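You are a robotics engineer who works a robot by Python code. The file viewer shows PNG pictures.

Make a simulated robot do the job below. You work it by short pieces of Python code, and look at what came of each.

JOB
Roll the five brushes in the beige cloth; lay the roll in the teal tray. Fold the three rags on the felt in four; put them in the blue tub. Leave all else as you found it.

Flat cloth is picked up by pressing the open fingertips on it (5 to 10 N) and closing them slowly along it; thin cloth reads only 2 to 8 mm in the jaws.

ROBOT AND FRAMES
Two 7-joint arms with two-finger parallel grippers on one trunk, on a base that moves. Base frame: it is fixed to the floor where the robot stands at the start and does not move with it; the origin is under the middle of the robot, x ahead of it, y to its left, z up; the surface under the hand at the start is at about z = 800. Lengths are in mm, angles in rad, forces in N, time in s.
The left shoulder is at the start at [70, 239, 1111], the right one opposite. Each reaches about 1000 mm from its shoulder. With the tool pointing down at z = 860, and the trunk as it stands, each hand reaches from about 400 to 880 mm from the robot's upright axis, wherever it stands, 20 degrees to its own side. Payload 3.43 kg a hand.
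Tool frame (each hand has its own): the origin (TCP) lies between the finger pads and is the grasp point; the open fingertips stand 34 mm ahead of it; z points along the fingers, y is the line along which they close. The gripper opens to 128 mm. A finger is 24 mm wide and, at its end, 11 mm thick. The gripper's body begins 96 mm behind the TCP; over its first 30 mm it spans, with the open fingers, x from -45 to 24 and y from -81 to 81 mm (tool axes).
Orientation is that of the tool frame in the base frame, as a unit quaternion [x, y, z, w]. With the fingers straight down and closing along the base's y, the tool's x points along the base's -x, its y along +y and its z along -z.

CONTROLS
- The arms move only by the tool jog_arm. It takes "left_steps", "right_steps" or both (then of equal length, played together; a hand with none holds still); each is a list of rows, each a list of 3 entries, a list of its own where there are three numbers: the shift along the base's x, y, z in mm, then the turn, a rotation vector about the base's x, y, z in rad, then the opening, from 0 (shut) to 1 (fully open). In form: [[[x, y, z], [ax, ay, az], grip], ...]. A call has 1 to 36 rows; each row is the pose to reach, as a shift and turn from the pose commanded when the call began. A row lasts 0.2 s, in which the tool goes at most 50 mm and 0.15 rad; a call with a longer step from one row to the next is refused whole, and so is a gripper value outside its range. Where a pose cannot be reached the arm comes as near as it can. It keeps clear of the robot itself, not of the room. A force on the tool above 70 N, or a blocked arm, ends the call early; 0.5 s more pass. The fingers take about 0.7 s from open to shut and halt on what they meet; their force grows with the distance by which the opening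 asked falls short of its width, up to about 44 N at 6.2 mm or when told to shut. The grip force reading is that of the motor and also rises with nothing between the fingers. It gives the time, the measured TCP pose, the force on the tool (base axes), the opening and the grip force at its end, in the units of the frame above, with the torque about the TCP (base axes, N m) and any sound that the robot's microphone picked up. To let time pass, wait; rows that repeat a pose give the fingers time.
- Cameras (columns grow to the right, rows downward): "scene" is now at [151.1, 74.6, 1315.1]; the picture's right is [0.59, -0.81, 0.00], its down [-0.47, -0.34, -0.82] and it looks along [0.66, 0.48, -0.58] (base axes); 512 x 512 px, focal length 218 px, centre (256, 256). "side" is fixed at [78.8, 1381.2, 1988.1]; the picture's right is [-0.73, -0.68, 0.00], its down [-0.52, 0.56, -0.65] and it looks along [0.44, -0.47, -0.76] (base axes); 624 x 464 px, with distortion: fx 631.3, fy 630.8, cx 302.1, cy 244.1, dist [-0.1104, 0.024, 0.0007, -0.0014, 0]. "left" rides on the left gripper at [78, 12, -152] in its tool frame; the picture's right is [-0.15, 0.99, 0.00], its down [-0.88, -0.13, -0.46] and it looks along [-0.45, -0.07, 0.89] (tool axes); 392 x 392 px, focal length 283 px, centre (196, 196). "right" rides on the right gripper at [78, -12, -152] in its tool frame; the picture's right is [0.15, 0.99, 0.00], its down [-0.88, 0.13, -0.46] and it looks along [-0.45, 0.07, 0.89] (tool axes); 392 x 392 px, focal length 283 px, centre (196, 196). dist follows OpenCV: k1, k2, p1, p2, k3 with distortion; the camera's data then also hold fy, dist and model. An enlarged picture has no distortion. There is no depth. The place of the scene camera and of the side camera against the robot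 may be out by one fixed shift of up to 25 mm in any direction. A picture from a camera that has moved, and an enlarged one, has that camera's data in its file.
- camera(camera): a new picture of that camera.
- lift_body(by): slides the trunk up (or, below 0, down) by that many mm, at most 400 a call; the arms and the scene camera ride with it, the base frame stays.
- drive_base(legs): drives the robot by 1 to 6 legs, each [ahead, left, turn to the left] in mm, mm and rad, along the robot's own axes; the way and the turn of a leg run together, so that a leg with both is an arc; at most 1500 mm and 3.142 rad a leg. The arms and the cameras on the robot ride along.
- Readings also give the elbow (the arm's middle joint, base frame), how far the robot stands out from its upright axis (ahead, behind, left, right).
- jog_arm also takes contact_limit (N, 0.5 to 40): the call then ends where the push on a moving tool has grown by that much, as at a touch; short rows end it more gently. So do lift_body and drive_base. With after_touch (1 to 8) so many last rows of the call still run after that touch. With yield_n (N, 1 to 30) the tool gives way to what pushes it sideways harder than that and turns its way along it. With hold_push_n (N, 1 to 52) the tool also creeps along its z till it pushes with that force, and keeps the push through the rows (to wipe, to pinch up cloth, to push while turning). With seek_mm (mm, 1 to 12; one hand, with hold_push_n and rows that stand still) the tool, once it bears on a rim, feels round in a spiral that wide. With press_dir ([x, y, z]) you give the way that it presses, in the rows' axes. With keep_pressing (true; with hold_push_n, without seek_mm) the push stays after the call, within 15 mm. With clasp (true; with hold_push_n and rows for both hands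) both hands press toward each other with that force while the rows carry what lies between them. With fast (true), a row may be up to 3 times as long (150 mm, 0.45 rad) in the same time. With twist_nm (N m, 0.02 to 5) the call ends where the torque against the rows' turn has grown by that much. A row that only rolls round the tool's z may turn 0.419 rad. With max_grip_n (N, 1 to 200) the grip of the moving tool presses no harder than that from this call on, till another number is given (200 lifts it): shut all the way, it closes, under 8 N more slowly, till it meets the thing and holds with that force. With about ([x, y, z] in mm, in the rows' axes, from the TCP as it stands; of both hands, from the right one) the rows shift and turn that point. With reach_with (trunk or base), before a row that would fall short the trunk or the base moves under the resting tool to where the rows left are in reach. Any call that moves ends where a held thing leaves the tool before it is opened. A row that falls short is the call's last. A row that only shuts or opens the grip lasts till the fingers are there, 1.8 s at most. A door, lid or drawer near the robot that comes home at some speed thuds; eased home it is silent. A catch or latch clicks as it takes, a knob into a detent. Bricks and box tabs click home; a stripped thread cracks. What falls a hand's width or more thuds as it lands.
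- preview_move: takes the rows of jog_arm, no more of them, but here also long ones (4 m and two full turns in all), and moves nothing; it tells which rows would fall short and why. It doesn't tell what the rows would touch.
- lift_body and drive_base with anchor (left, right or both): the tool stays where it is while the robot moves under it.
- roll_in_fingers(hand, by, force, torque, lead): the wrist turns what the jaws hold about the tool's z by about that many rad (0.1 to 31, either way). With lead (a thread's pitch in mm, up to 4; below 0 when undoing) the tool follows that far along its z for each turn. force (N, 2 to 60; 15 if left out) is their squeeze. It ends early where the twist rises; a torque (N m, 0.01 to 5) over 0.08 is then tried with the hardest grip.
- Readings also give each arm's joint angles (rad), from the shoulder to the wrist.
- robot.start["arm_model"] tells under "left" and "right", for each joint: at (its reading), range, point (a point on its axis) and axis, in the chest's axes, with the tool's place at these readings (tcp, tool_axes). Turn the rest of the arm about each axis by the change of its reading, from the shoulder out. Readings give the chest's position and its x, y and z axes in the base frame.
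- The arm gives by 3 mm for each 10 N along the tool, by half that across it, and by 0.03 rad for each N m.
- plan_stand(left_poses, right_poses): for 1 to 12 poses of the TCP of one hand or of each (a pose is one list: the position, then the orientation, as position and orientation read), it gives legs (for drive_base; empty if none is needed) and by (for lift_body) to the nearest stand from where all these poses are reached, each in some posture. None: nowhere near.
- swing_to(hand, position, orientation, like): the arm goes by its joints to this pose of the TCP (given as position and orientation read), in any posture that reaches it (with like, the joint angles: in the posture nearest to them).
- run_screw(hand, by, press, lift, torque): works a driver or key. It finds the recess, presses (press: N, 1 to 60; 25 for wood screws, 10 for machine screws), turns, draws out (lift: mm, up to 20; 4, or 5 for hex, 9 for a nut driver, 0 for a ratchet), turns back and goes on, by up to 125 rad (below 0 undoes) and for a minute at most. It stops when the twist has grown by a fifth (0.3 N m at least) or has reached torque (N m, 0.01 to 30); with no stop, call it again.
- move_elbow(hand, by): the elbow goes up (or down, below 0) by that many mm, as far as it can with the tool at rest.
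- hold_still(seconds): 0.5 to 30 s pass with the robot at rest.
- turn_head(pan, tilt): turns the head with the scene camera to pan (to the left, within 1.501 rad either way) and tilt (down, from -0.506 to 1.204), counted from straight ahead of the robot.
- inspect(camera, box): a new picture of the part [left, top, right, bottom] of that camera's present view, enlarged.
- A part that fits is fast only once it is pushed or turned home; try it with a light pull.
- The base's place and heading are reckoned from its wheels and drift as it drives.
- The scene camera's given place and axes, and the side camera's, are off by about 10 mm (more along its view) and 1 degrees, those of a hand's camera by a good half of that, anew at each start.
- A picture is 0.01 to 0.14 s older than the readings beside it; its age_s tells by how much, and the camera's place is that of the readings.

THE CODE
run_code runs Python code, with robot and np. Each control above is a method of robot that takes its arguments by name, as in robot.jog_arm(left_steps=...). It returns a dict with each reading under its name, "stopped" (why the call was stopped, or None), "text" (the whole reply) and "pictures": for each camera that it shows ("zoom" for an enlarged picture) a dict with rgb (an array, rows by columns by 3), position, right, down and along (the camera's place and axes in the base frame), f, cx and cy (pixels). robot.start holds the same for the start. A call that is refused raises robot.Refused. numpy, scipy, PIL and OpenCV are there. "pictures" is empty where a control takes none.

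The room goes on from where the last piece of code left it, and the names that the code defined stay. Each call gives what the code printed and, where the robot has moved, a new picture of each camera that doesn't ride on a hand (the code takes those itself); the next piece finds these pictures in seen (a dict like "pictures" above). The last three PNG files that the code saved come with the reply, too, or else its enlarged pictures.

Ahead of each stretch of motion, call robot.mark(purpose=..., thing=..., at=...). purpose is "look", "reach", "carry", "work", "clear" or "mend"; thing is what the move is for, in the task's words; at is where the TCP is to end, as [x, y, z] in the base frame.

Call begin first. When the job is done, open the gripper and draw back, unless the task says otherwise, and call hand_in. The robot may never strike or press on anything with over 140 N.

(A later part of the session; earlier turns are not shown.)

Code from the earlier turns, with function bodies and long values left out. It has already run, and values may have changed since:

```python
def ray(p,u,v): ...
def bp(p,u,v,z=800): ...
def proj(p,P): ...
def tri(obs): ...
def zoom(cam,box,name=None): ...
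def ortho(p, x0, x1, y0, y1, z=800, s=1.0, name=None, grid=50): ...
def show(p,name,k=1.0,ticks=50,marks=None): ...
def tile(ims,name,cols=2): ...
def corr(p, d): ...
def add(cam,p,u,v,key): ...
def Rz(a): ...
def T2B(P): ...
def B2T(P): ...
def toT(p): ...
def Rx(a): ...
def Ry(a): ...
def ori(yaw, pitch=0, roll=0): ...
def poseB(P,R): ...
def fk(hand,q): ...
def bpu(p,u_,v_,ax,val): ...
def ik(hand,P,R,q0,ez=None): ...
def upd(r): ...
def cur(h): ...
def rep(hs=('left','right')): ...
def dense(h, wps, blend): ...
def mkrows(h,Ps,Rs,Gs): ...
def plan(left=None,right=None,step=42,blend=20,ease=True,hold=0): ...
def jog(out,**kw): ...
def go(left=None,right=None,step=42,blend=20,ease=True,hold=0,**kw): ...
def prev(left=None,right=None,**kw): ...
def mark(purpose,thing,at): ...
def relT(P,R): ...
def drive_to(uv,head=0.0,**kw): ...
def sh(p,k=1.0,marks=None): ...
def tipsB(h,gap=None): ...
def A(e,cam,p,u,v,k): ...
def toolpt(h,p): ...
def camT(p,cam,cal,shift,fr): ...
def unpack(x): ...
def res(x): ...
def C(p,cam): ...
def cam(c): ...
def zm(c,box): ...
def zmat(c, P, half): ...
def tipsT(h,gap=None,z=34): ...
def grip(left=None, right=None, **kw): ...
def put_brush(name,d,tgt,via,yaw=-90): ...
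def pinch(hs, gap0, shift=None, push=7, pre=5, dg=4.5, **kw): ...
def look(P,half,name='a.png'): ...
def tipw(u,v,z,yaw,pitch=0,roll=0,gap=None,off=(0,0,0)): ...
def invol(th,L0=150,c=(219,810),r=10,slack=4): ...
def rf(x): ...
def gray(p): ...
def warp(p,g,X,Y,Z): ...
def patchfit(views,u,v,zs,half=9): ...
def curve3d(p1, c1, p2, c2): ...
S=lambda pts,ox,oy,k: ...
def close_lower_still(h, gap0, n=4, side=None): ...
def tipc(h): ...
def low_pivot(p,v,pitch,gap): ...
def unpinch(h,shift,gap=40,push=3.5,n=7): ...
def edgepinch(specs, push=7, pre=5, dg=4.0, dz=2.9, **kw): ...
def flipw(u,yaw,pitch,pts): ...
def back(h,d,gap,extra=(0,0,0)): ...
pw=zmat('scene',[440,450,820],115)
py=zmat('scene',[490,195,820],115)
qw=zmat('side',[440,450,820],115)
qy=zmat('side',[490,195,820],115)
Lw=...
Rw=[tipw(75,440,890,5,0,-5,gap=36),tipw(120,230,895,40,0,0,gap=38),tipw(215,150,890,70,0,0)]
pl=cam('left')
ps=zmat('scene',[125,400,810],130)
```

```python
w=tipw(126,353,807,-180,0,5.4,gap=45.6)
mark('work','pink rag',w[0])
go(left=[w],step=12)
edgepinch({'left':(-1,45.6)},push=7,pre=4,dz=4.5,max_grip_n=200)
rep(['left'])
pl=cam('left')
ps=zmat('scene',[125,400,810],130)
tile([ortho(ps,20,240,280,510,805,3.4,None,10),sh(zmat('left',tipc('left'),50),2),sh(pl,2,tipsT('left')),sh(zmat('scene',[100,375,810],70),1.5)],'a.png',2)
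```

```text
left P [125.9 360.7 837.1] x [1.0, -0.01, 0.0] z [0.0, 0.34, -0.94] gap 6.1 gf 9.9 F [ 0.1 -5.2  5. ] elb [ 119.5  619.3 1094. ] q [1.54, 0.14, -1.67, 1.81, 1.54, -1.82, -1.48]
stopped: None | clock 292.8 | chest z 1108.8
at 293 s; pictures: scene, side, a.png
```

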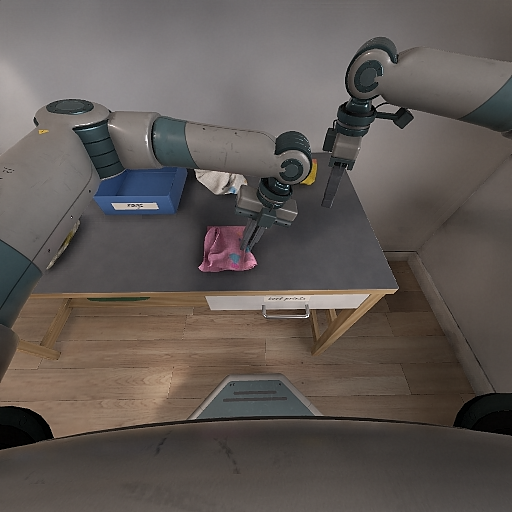

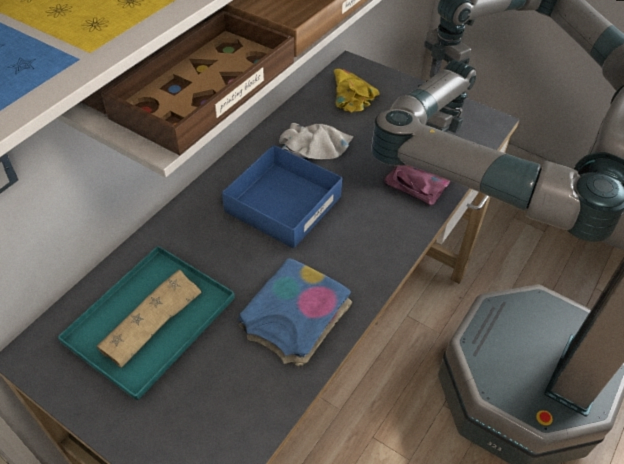

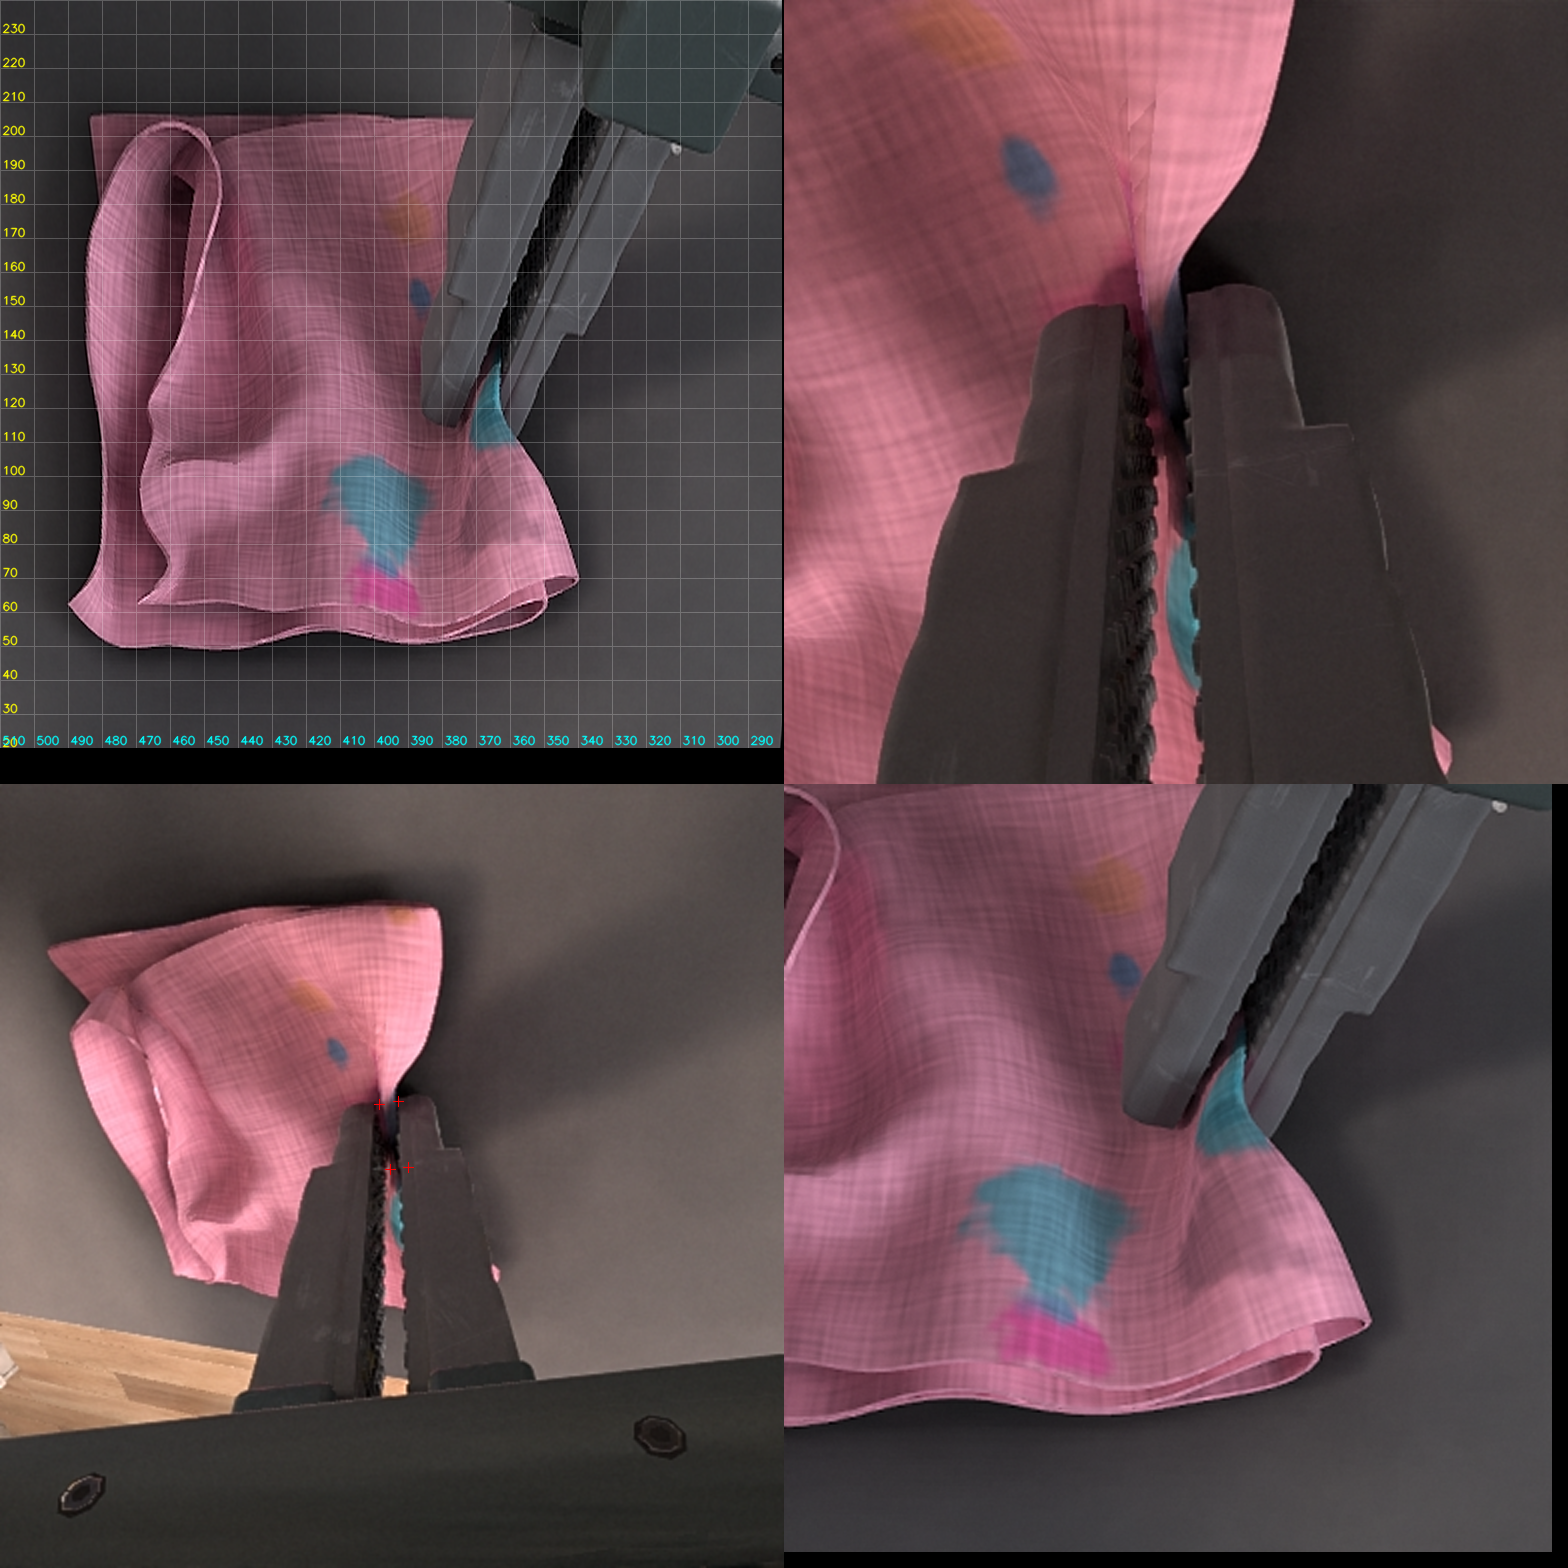

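```python
Lw=[tipw(127,385,850,-180,0,16,gap=0),tipw(135,430,935,-180,0,10),tipw(170,540,985,-180,0,12)]
prev(left=Lw,step=30)
mark('carry','pink rag',[375,660,850])
go(left=Lw,step=30)
rep(['left'])
pl=cam('left');P=tipc('left')+[0,0,-55]
tile([sh(zmat('scene',P,110),1.5),sh(zmat('side',P,110),1.3),sh(pl,2),sh(cam('right'),2)],'a.png',2)
```

```text
10 rows: every row is in reach
left P [ 169.9  535.7 1015.1] x [1.0, 0.0, -0.0] z [-0.0, 0.21, -0.98] gap 3.0 gf 44.2 F [ 0.9  0.3 -0.4] elb [  38.4  799.6 1250. ] q [1.97, 0.58, -1.72, 1.9, 1.84, -1.74, -1.87]
stopped: None | clock 295.9 | chest z 1108.9
at 296 s; pictures: scene, side, a.png
```

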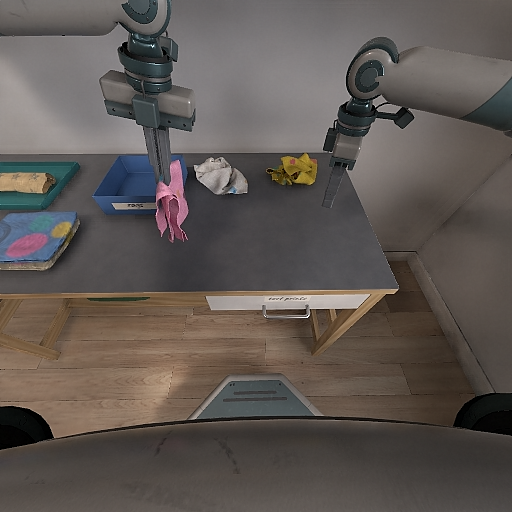

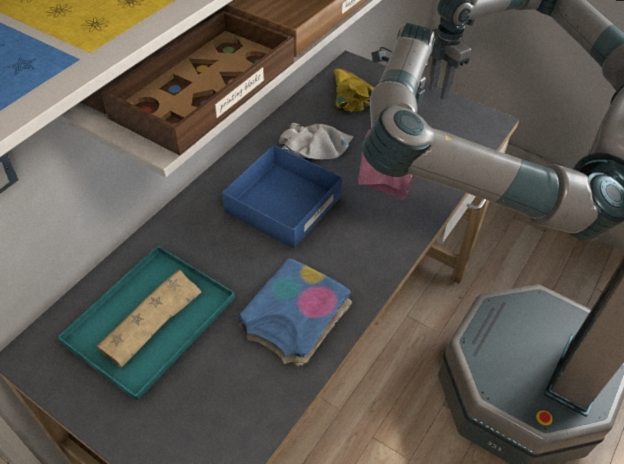

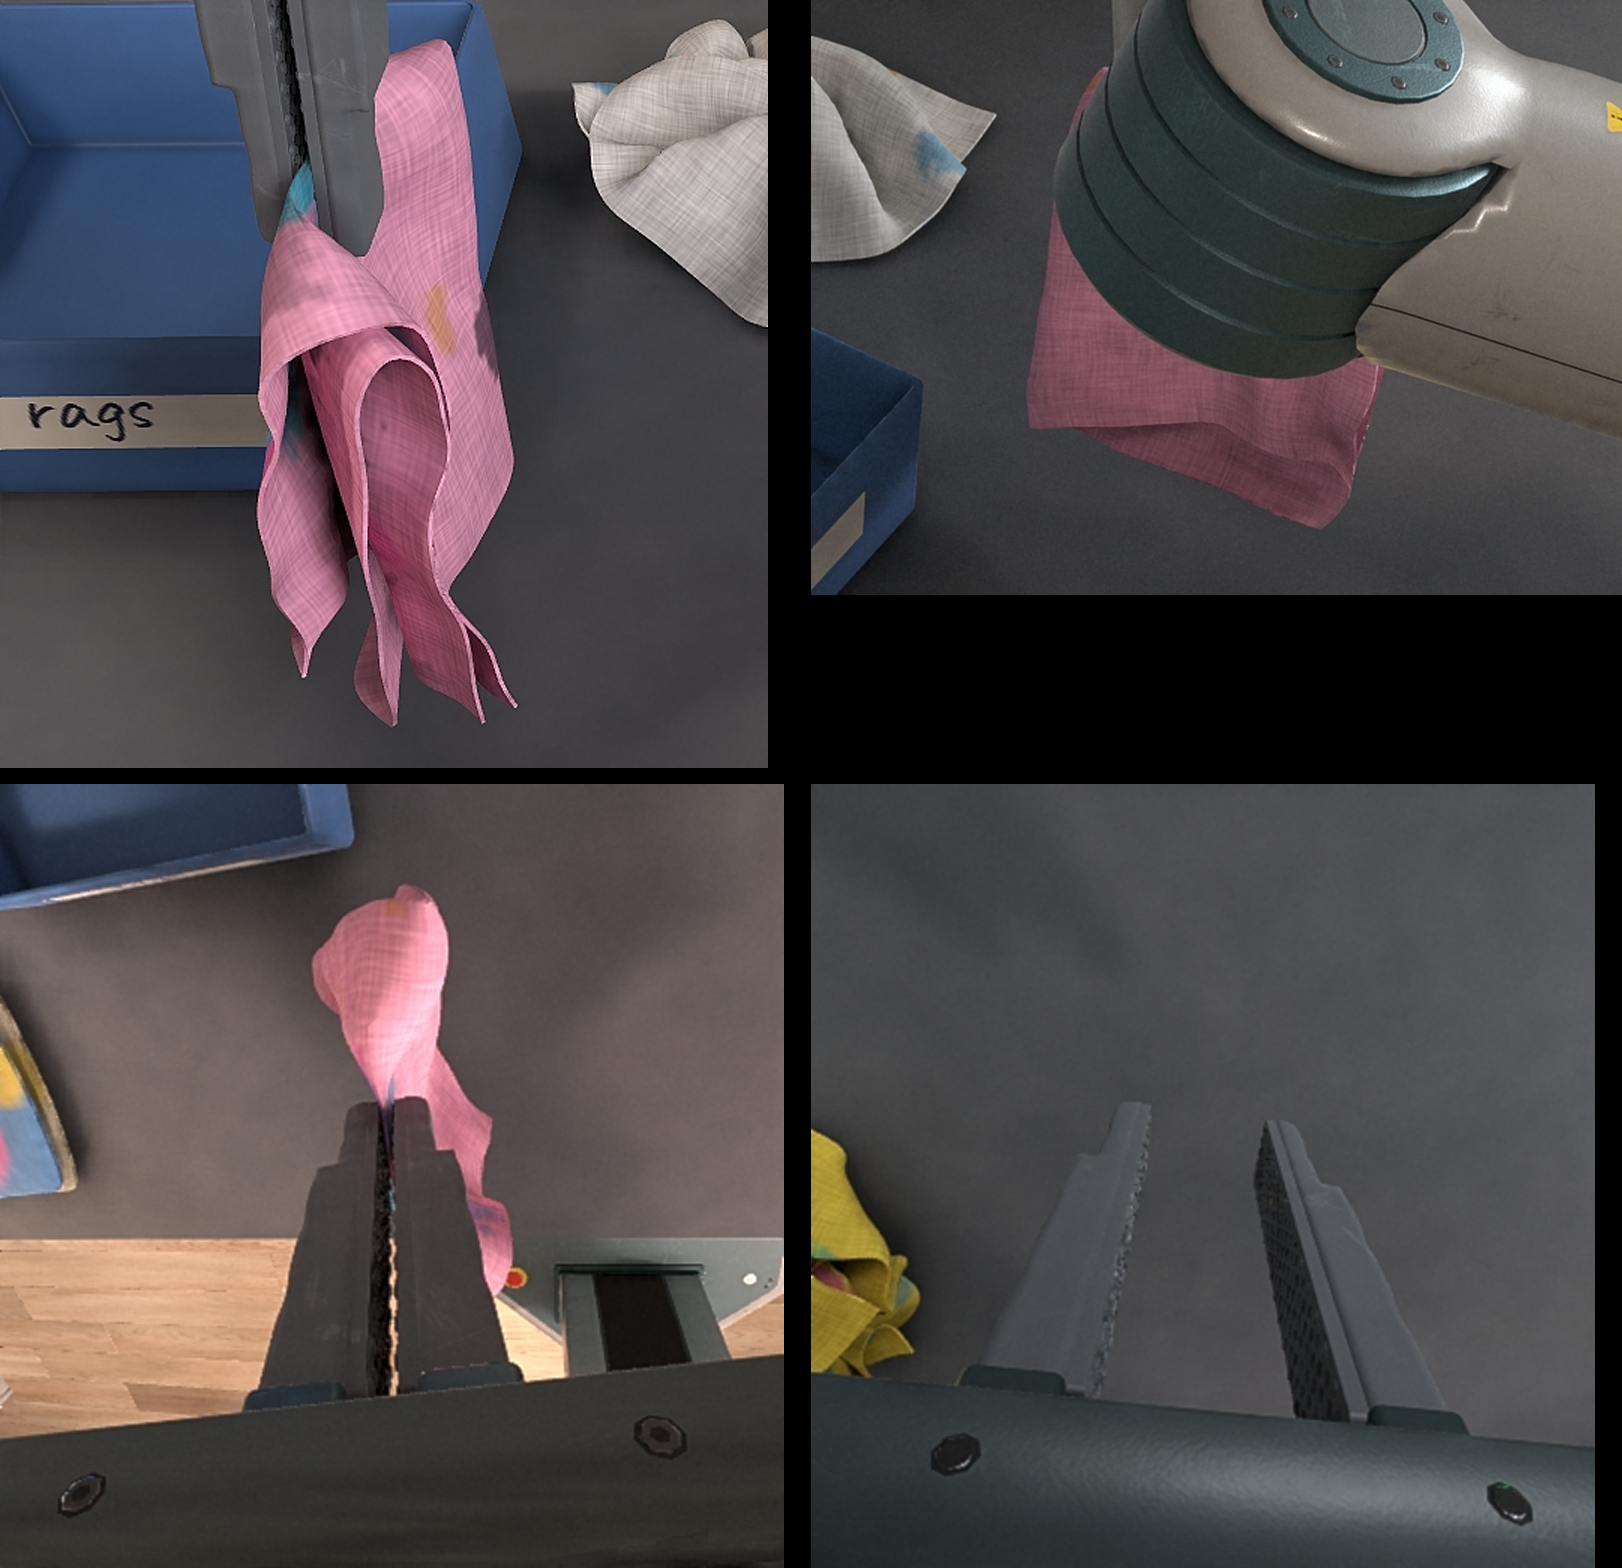

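```python
p1=zmat('scene',P,110);p2=zmat('side',P,110)
print(tri([(p1,483/1.5,722/1.5),(p2,(1325-811)/1.3,527/1.3)]))
print(tipc('left'))
Lw=[tipw(215,555,1002,-180,0,-32,gap=0),tipw(300,568,1006,-180,0,-48),tipw(372,574,1003,-180,0,-48),tipw(375,610,980,-180,0,-44),tipw(375,665,925,-180,0,-34),tipw(375,718,868,-180,0,-24),tipw(375,742,838,-180,0,-20)]
prev(left=Lw,step=32)
```

```text
(array([117.5, 532.8, 832.8]), [np.float64(3.946262880504578), np.float64(3.946262880504596)])
[169.8 543.  981.9]
21 rows: every row is in reach
at 298 s; pictures: scene, side, 753_zoom.png, 755_zoom.png
```

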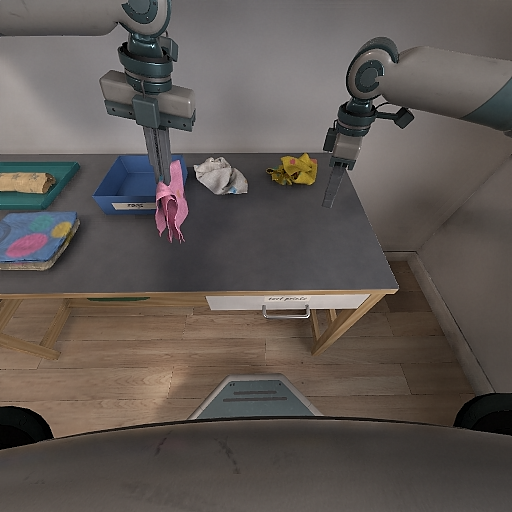

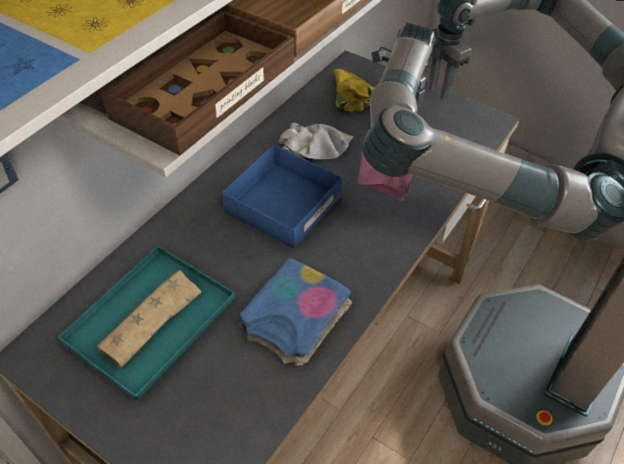

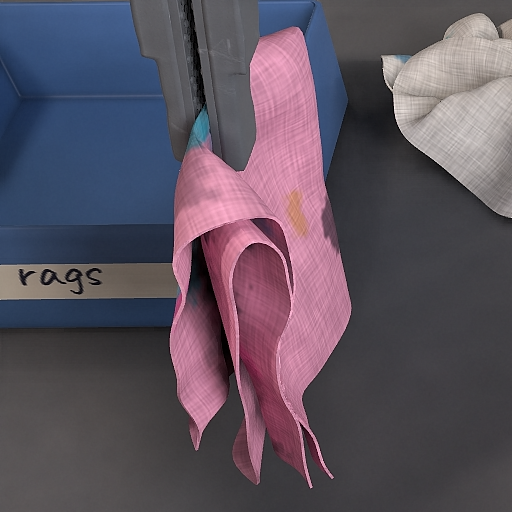

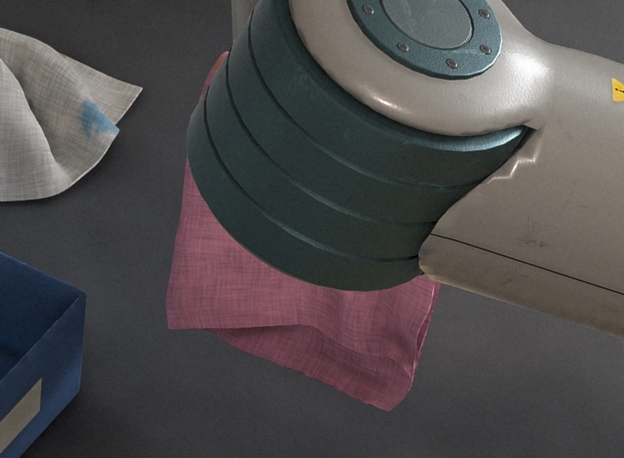

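```python
Lw=[tipw(215,560,1003,-180,0,-32,gap=0),tipw(300,575,1008,-180,0,-48),tipw(372,582,1006,-180,0,-48),tipw(375,618,982,-180,0,-44),tipw(375,672,925,-180,0,-34),tipw(375,725,868,-180,0,-24),tipw(375,748,842,-180,0,-20)]
mark('carry','pink rag',Lw[-1][0])
go(left=Lw,step=28)
rep(['left'])
pl=cam('left');P=[375,698,820]
tile([sh(zmat('scene',P,140),1.5),sh(zmat('side',P,140),1.3),sh(pl,2),ortho(pl,255,495,580,820,806,3.2,None,20)],'a.png',2)
```

```text
left P [375.1 760.7 873.8] x [1.0, 0.0, -0.01] z [-0.0, -0.35, -0.94] gap 3.0 gf 43.8 F [1.  0.6 0.6] elb [  33.4  844.  1068. ] q [1.42, 0.7, -1.21, 0.84, 1.66, -1.64, -3.0]
stopped: None | clock 303.5 | chest z 1108.3
at 303 s; pictures: scene, side, a.png
```

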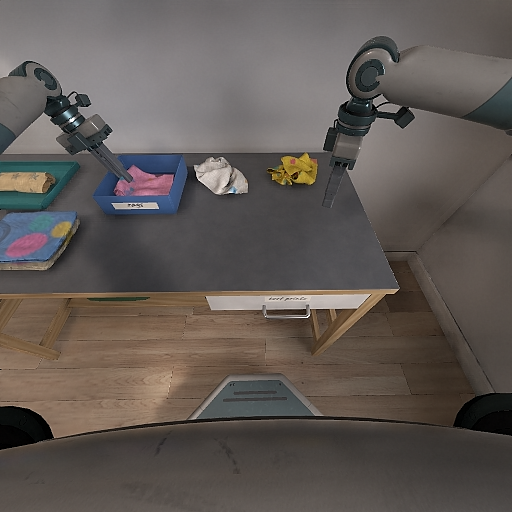

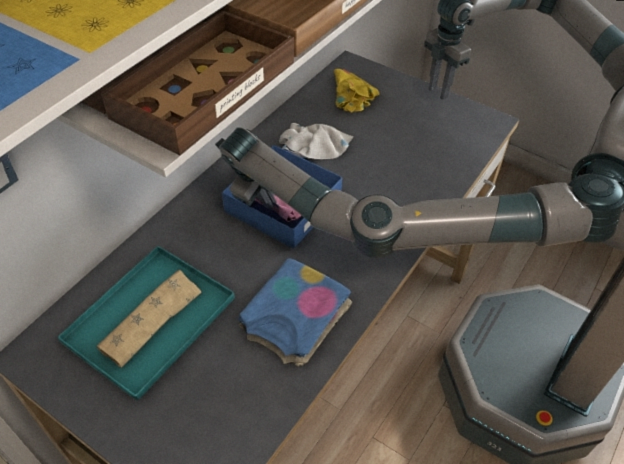

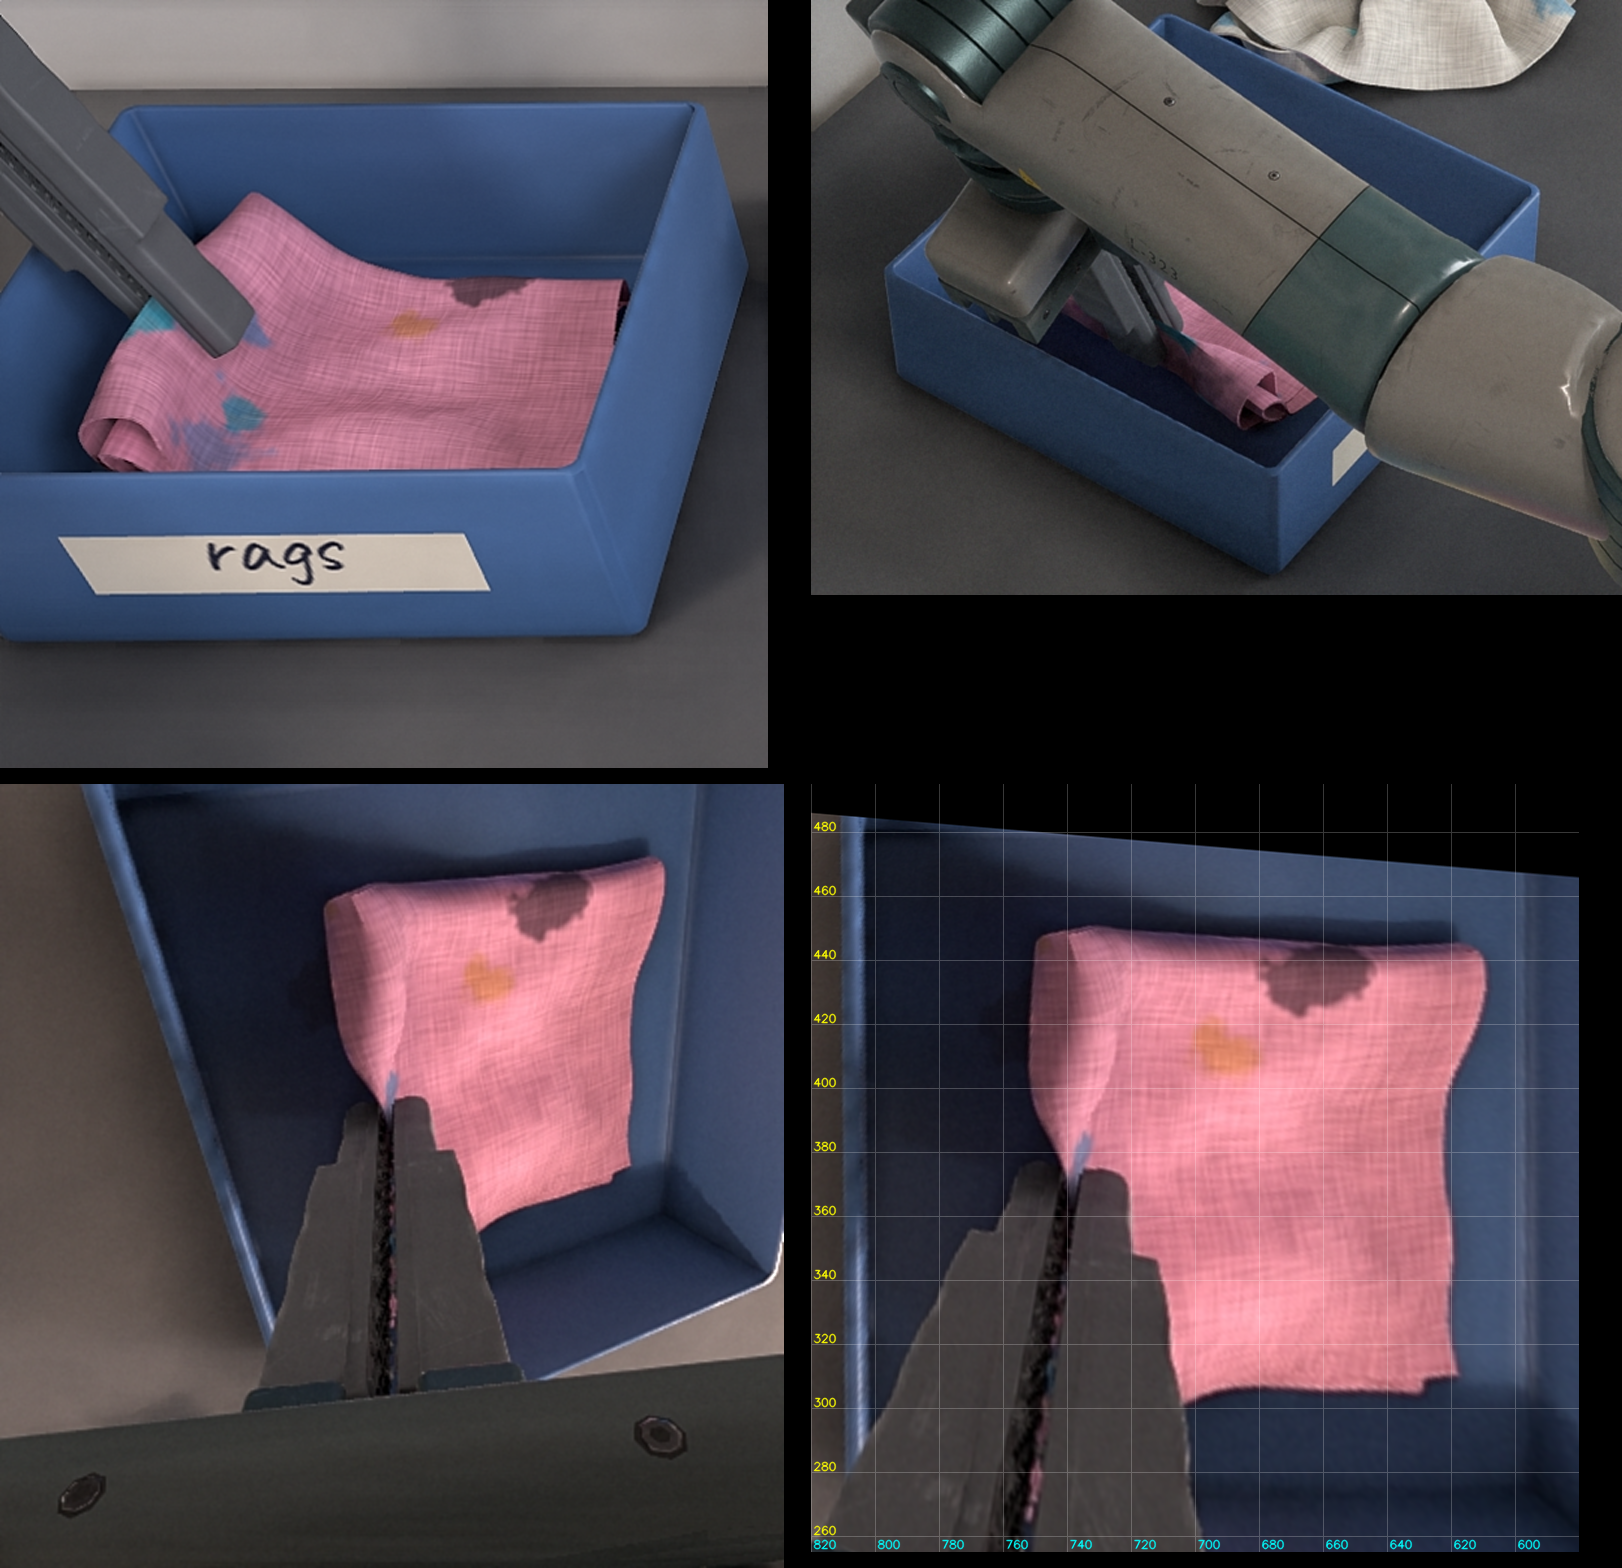

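```python
pw=zmat('scene',[440,470,820],115)
qw=zmat('side',[440,470,820],115)
pw2=zmat('scene',[480,520,830],60);qw2=zmat('side',[480,520,830],60)
tile([sh(pw,1.5),sh(pw2,1.5),sh(qw,1.3),sh(qw2,1.3)],'a.png',2)
```

```text
at 303 s; pictures: a.png
```

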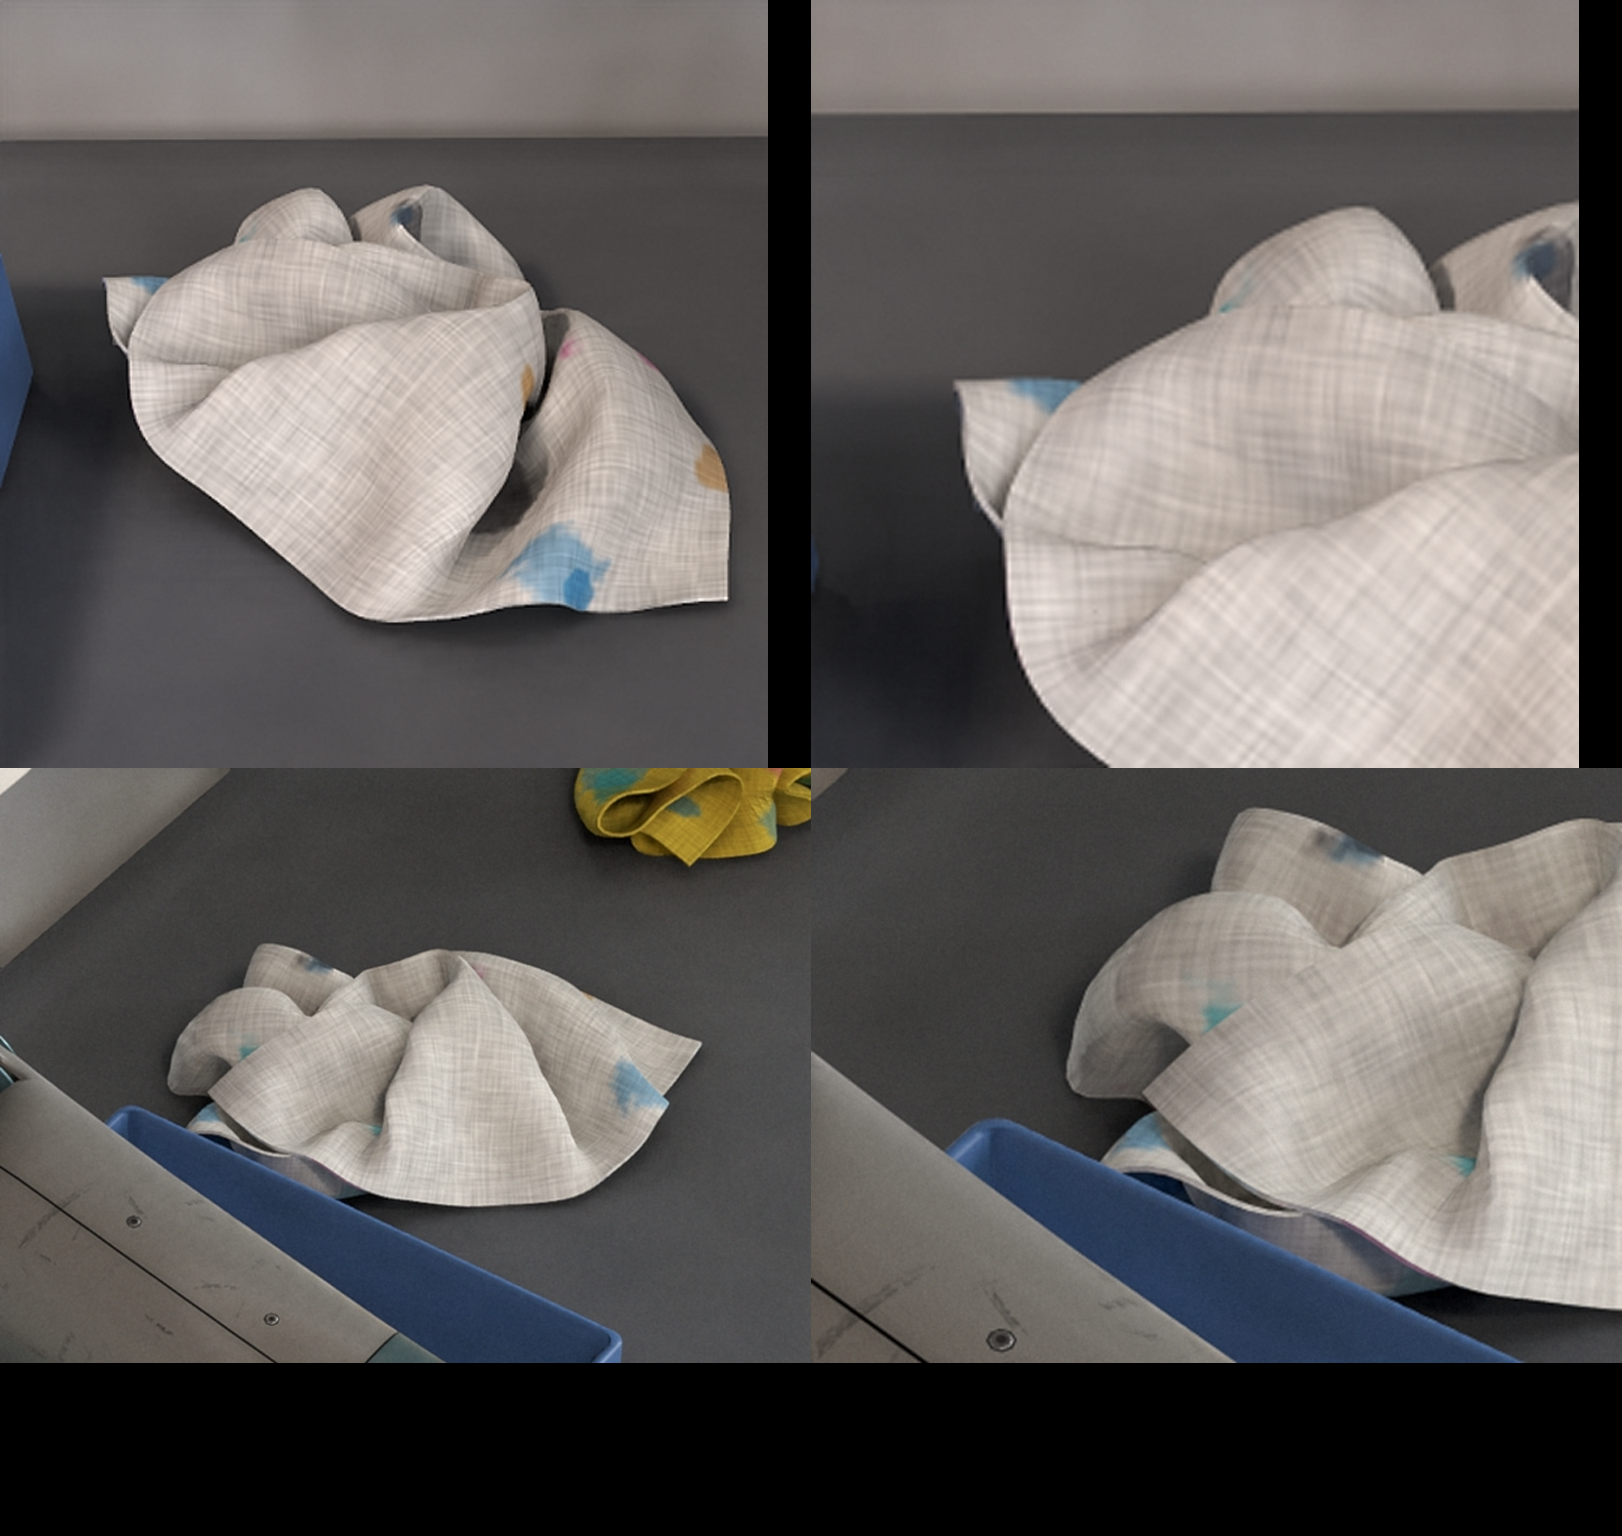

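```python
A=tri([(pw,727/1.5,600/1.5),(qw,702/1.3,(1044-768)/1.3)]);print(A, bp(pw,727/1.5,600/1.5,801))
Lw=[tipw(375,762,820,-176,0,-19,gap=0)]
mark('carry','pink rag',Lw[-1][0])
go(left=Lw,step=12)
Lw=[tipw(375,763,821,-176,0,-19,gap=20),tipw(375,768,850,-172,0,-14,gap=22),tipw(360,750,910,-155,0,-10,gap=28),tipw(210,640,915,-95,0,-20,gap=34)]
Rw=[tipw(300,290,885,85,0,0,gap=34),tipw(378,381,862,90,-2.5,0),tipw(379,381,828,90,-2.5,0)]
prev(left=Lw,right=Rw,step=30,blend=10)
```

```text
(array([365.2, 368.7, 800.5]), [np.float64(0.2519151520921008), np.float64(0.251915152092241)]) [364.2 368.8 801. ]
18 rows: every row is in reach
at 305 s; pictures: scene, side
```

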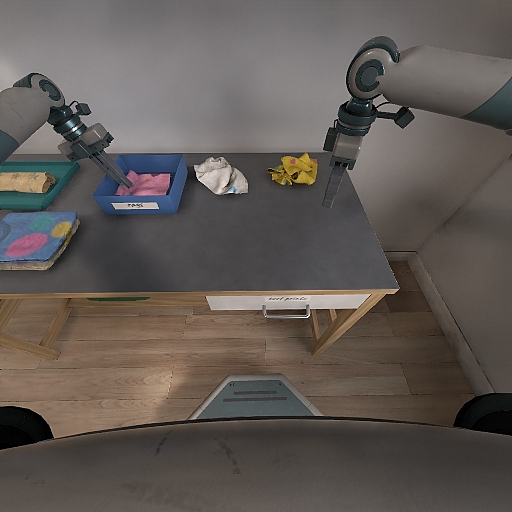

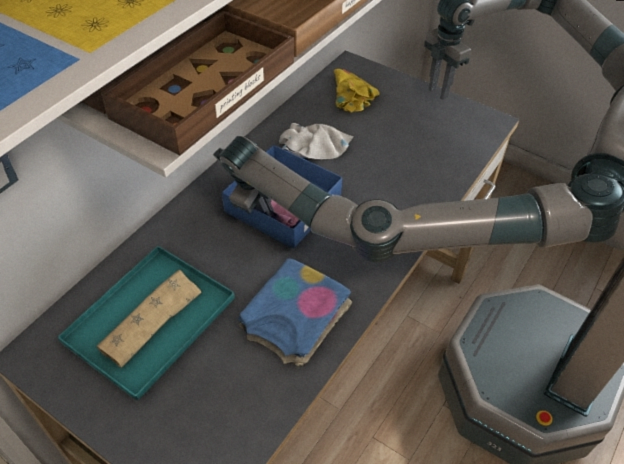

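```python
mark('clear','pink rag',Lw[-1][0])
grip(left=[14,22])
mark('reach','white rag',Rw[-1][0])
Lw=[tipw(375,768,850,-172,0,-14,gap=22),tipw(360,750,910,-155,0,-10,gap=28),tipw(210,640,915,-95,0,-20,gap=34)]
go(left=Lw,right=Rw,step=30,blend=10)
rep()
pr=cam('right');P=[375,698,820]
tile([sh(zmat('scene',P,140),1.5),sh(zmat('side',P,140),1.3),sh(pr,2,tipsT('right')),ortho(pr,320,460,320,460,801,5.6,None,10)],'a.png',2)
```

```text
left P [210.5 651.2 947.6] x [0.09, 0.93, -0.35] z [-0.01, -0.35, -0.94] gap 34.2 gf 0.1 F [ 1.2  1.6 -0.2] elb [ -51.6  931.8 1084. ] q [1.43, 0.99, -1.19, 1.78, 1.8, -1.59, -0.86]
right P [377.  379.9 861.5] x [0.0, -1.0, 0.0] z [0.04, -0.0, -1.0] gap 33.8 gf 0.0 F [0.3 0.9 0.4] elb [ 122.6  139.6 1103. ] q [1.56, 0.01, -1.57, 0.89, 1.52, -1.54, -0.69]
stopped: None | clock 310.9 | chest z 1108.6
at 311 s; pictures: scene, side, a.png
```

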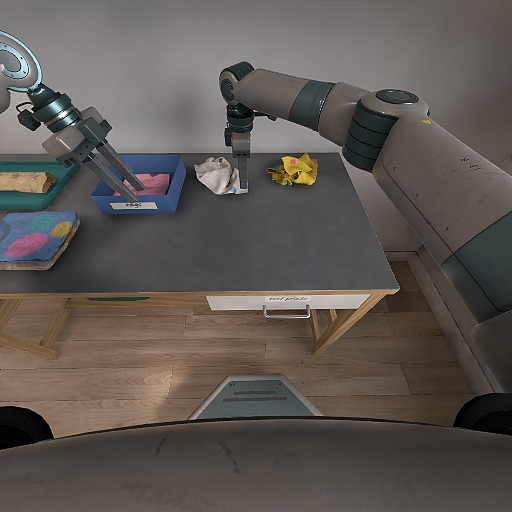

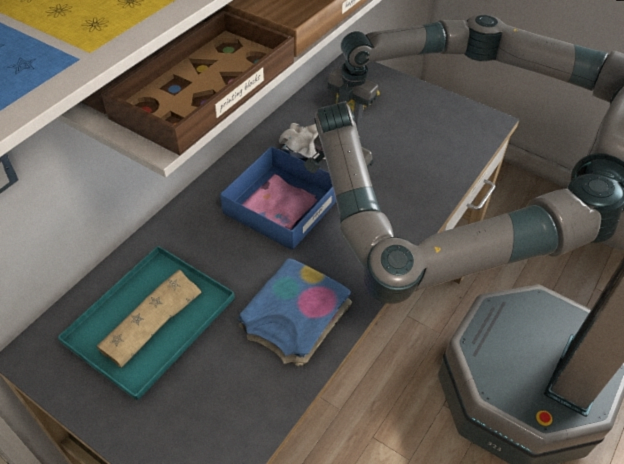

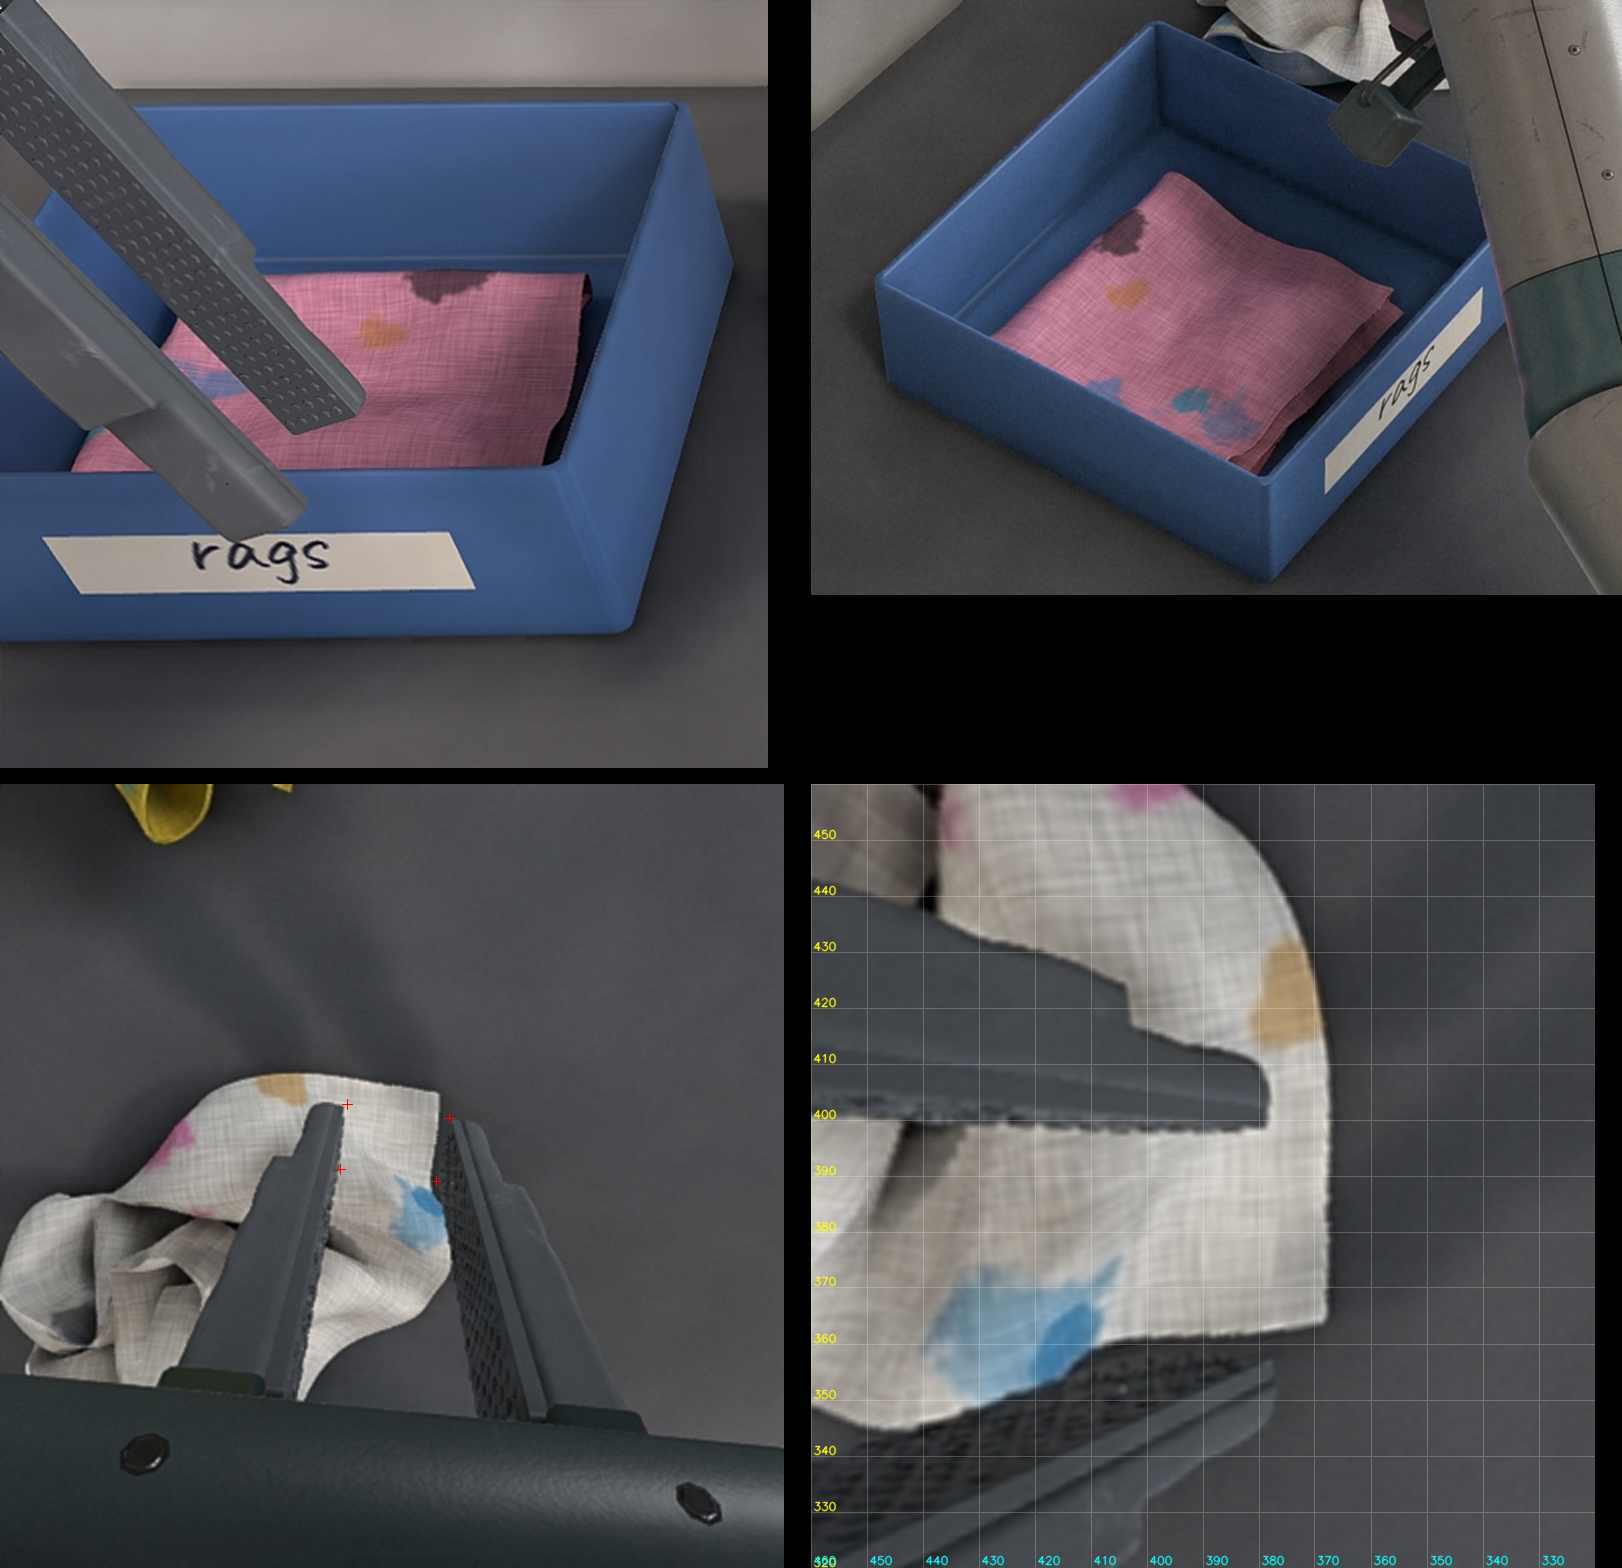

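```python
w=tipw(376.5,381.5,805,90,-2,0,gap=34)
mark('work','white rag',w[0])
go(right=[w],step=12)
edgepinch({'right':(-1,34)},push=7,pre=4,dz=1.6)
rep(['right'])
pr=cam('right')
tile([sh(zmat('scene',[385,390,810],60),1.5),sh(zmat('right',tipc('right'),35),2),sh(pr,2,tipsT('right'))],'a.png',2)
```

```text
right P [387.2 380.9 834.7] x [-0.0, -1.0, 0.0] z [0.12, -0.0, -0.99] gap 2.3 gf 44.6 F [-3.2 -0.6  7.3] elb [ 122.8  134.5 1094. ] q [1.53, 0.03, -1.62, 0.93, 1.47, -1.43, -0.65]
stopped: None | clock 315.4 | chest z 1112.0
at 315 s; pictures: scene, side, a.png
```

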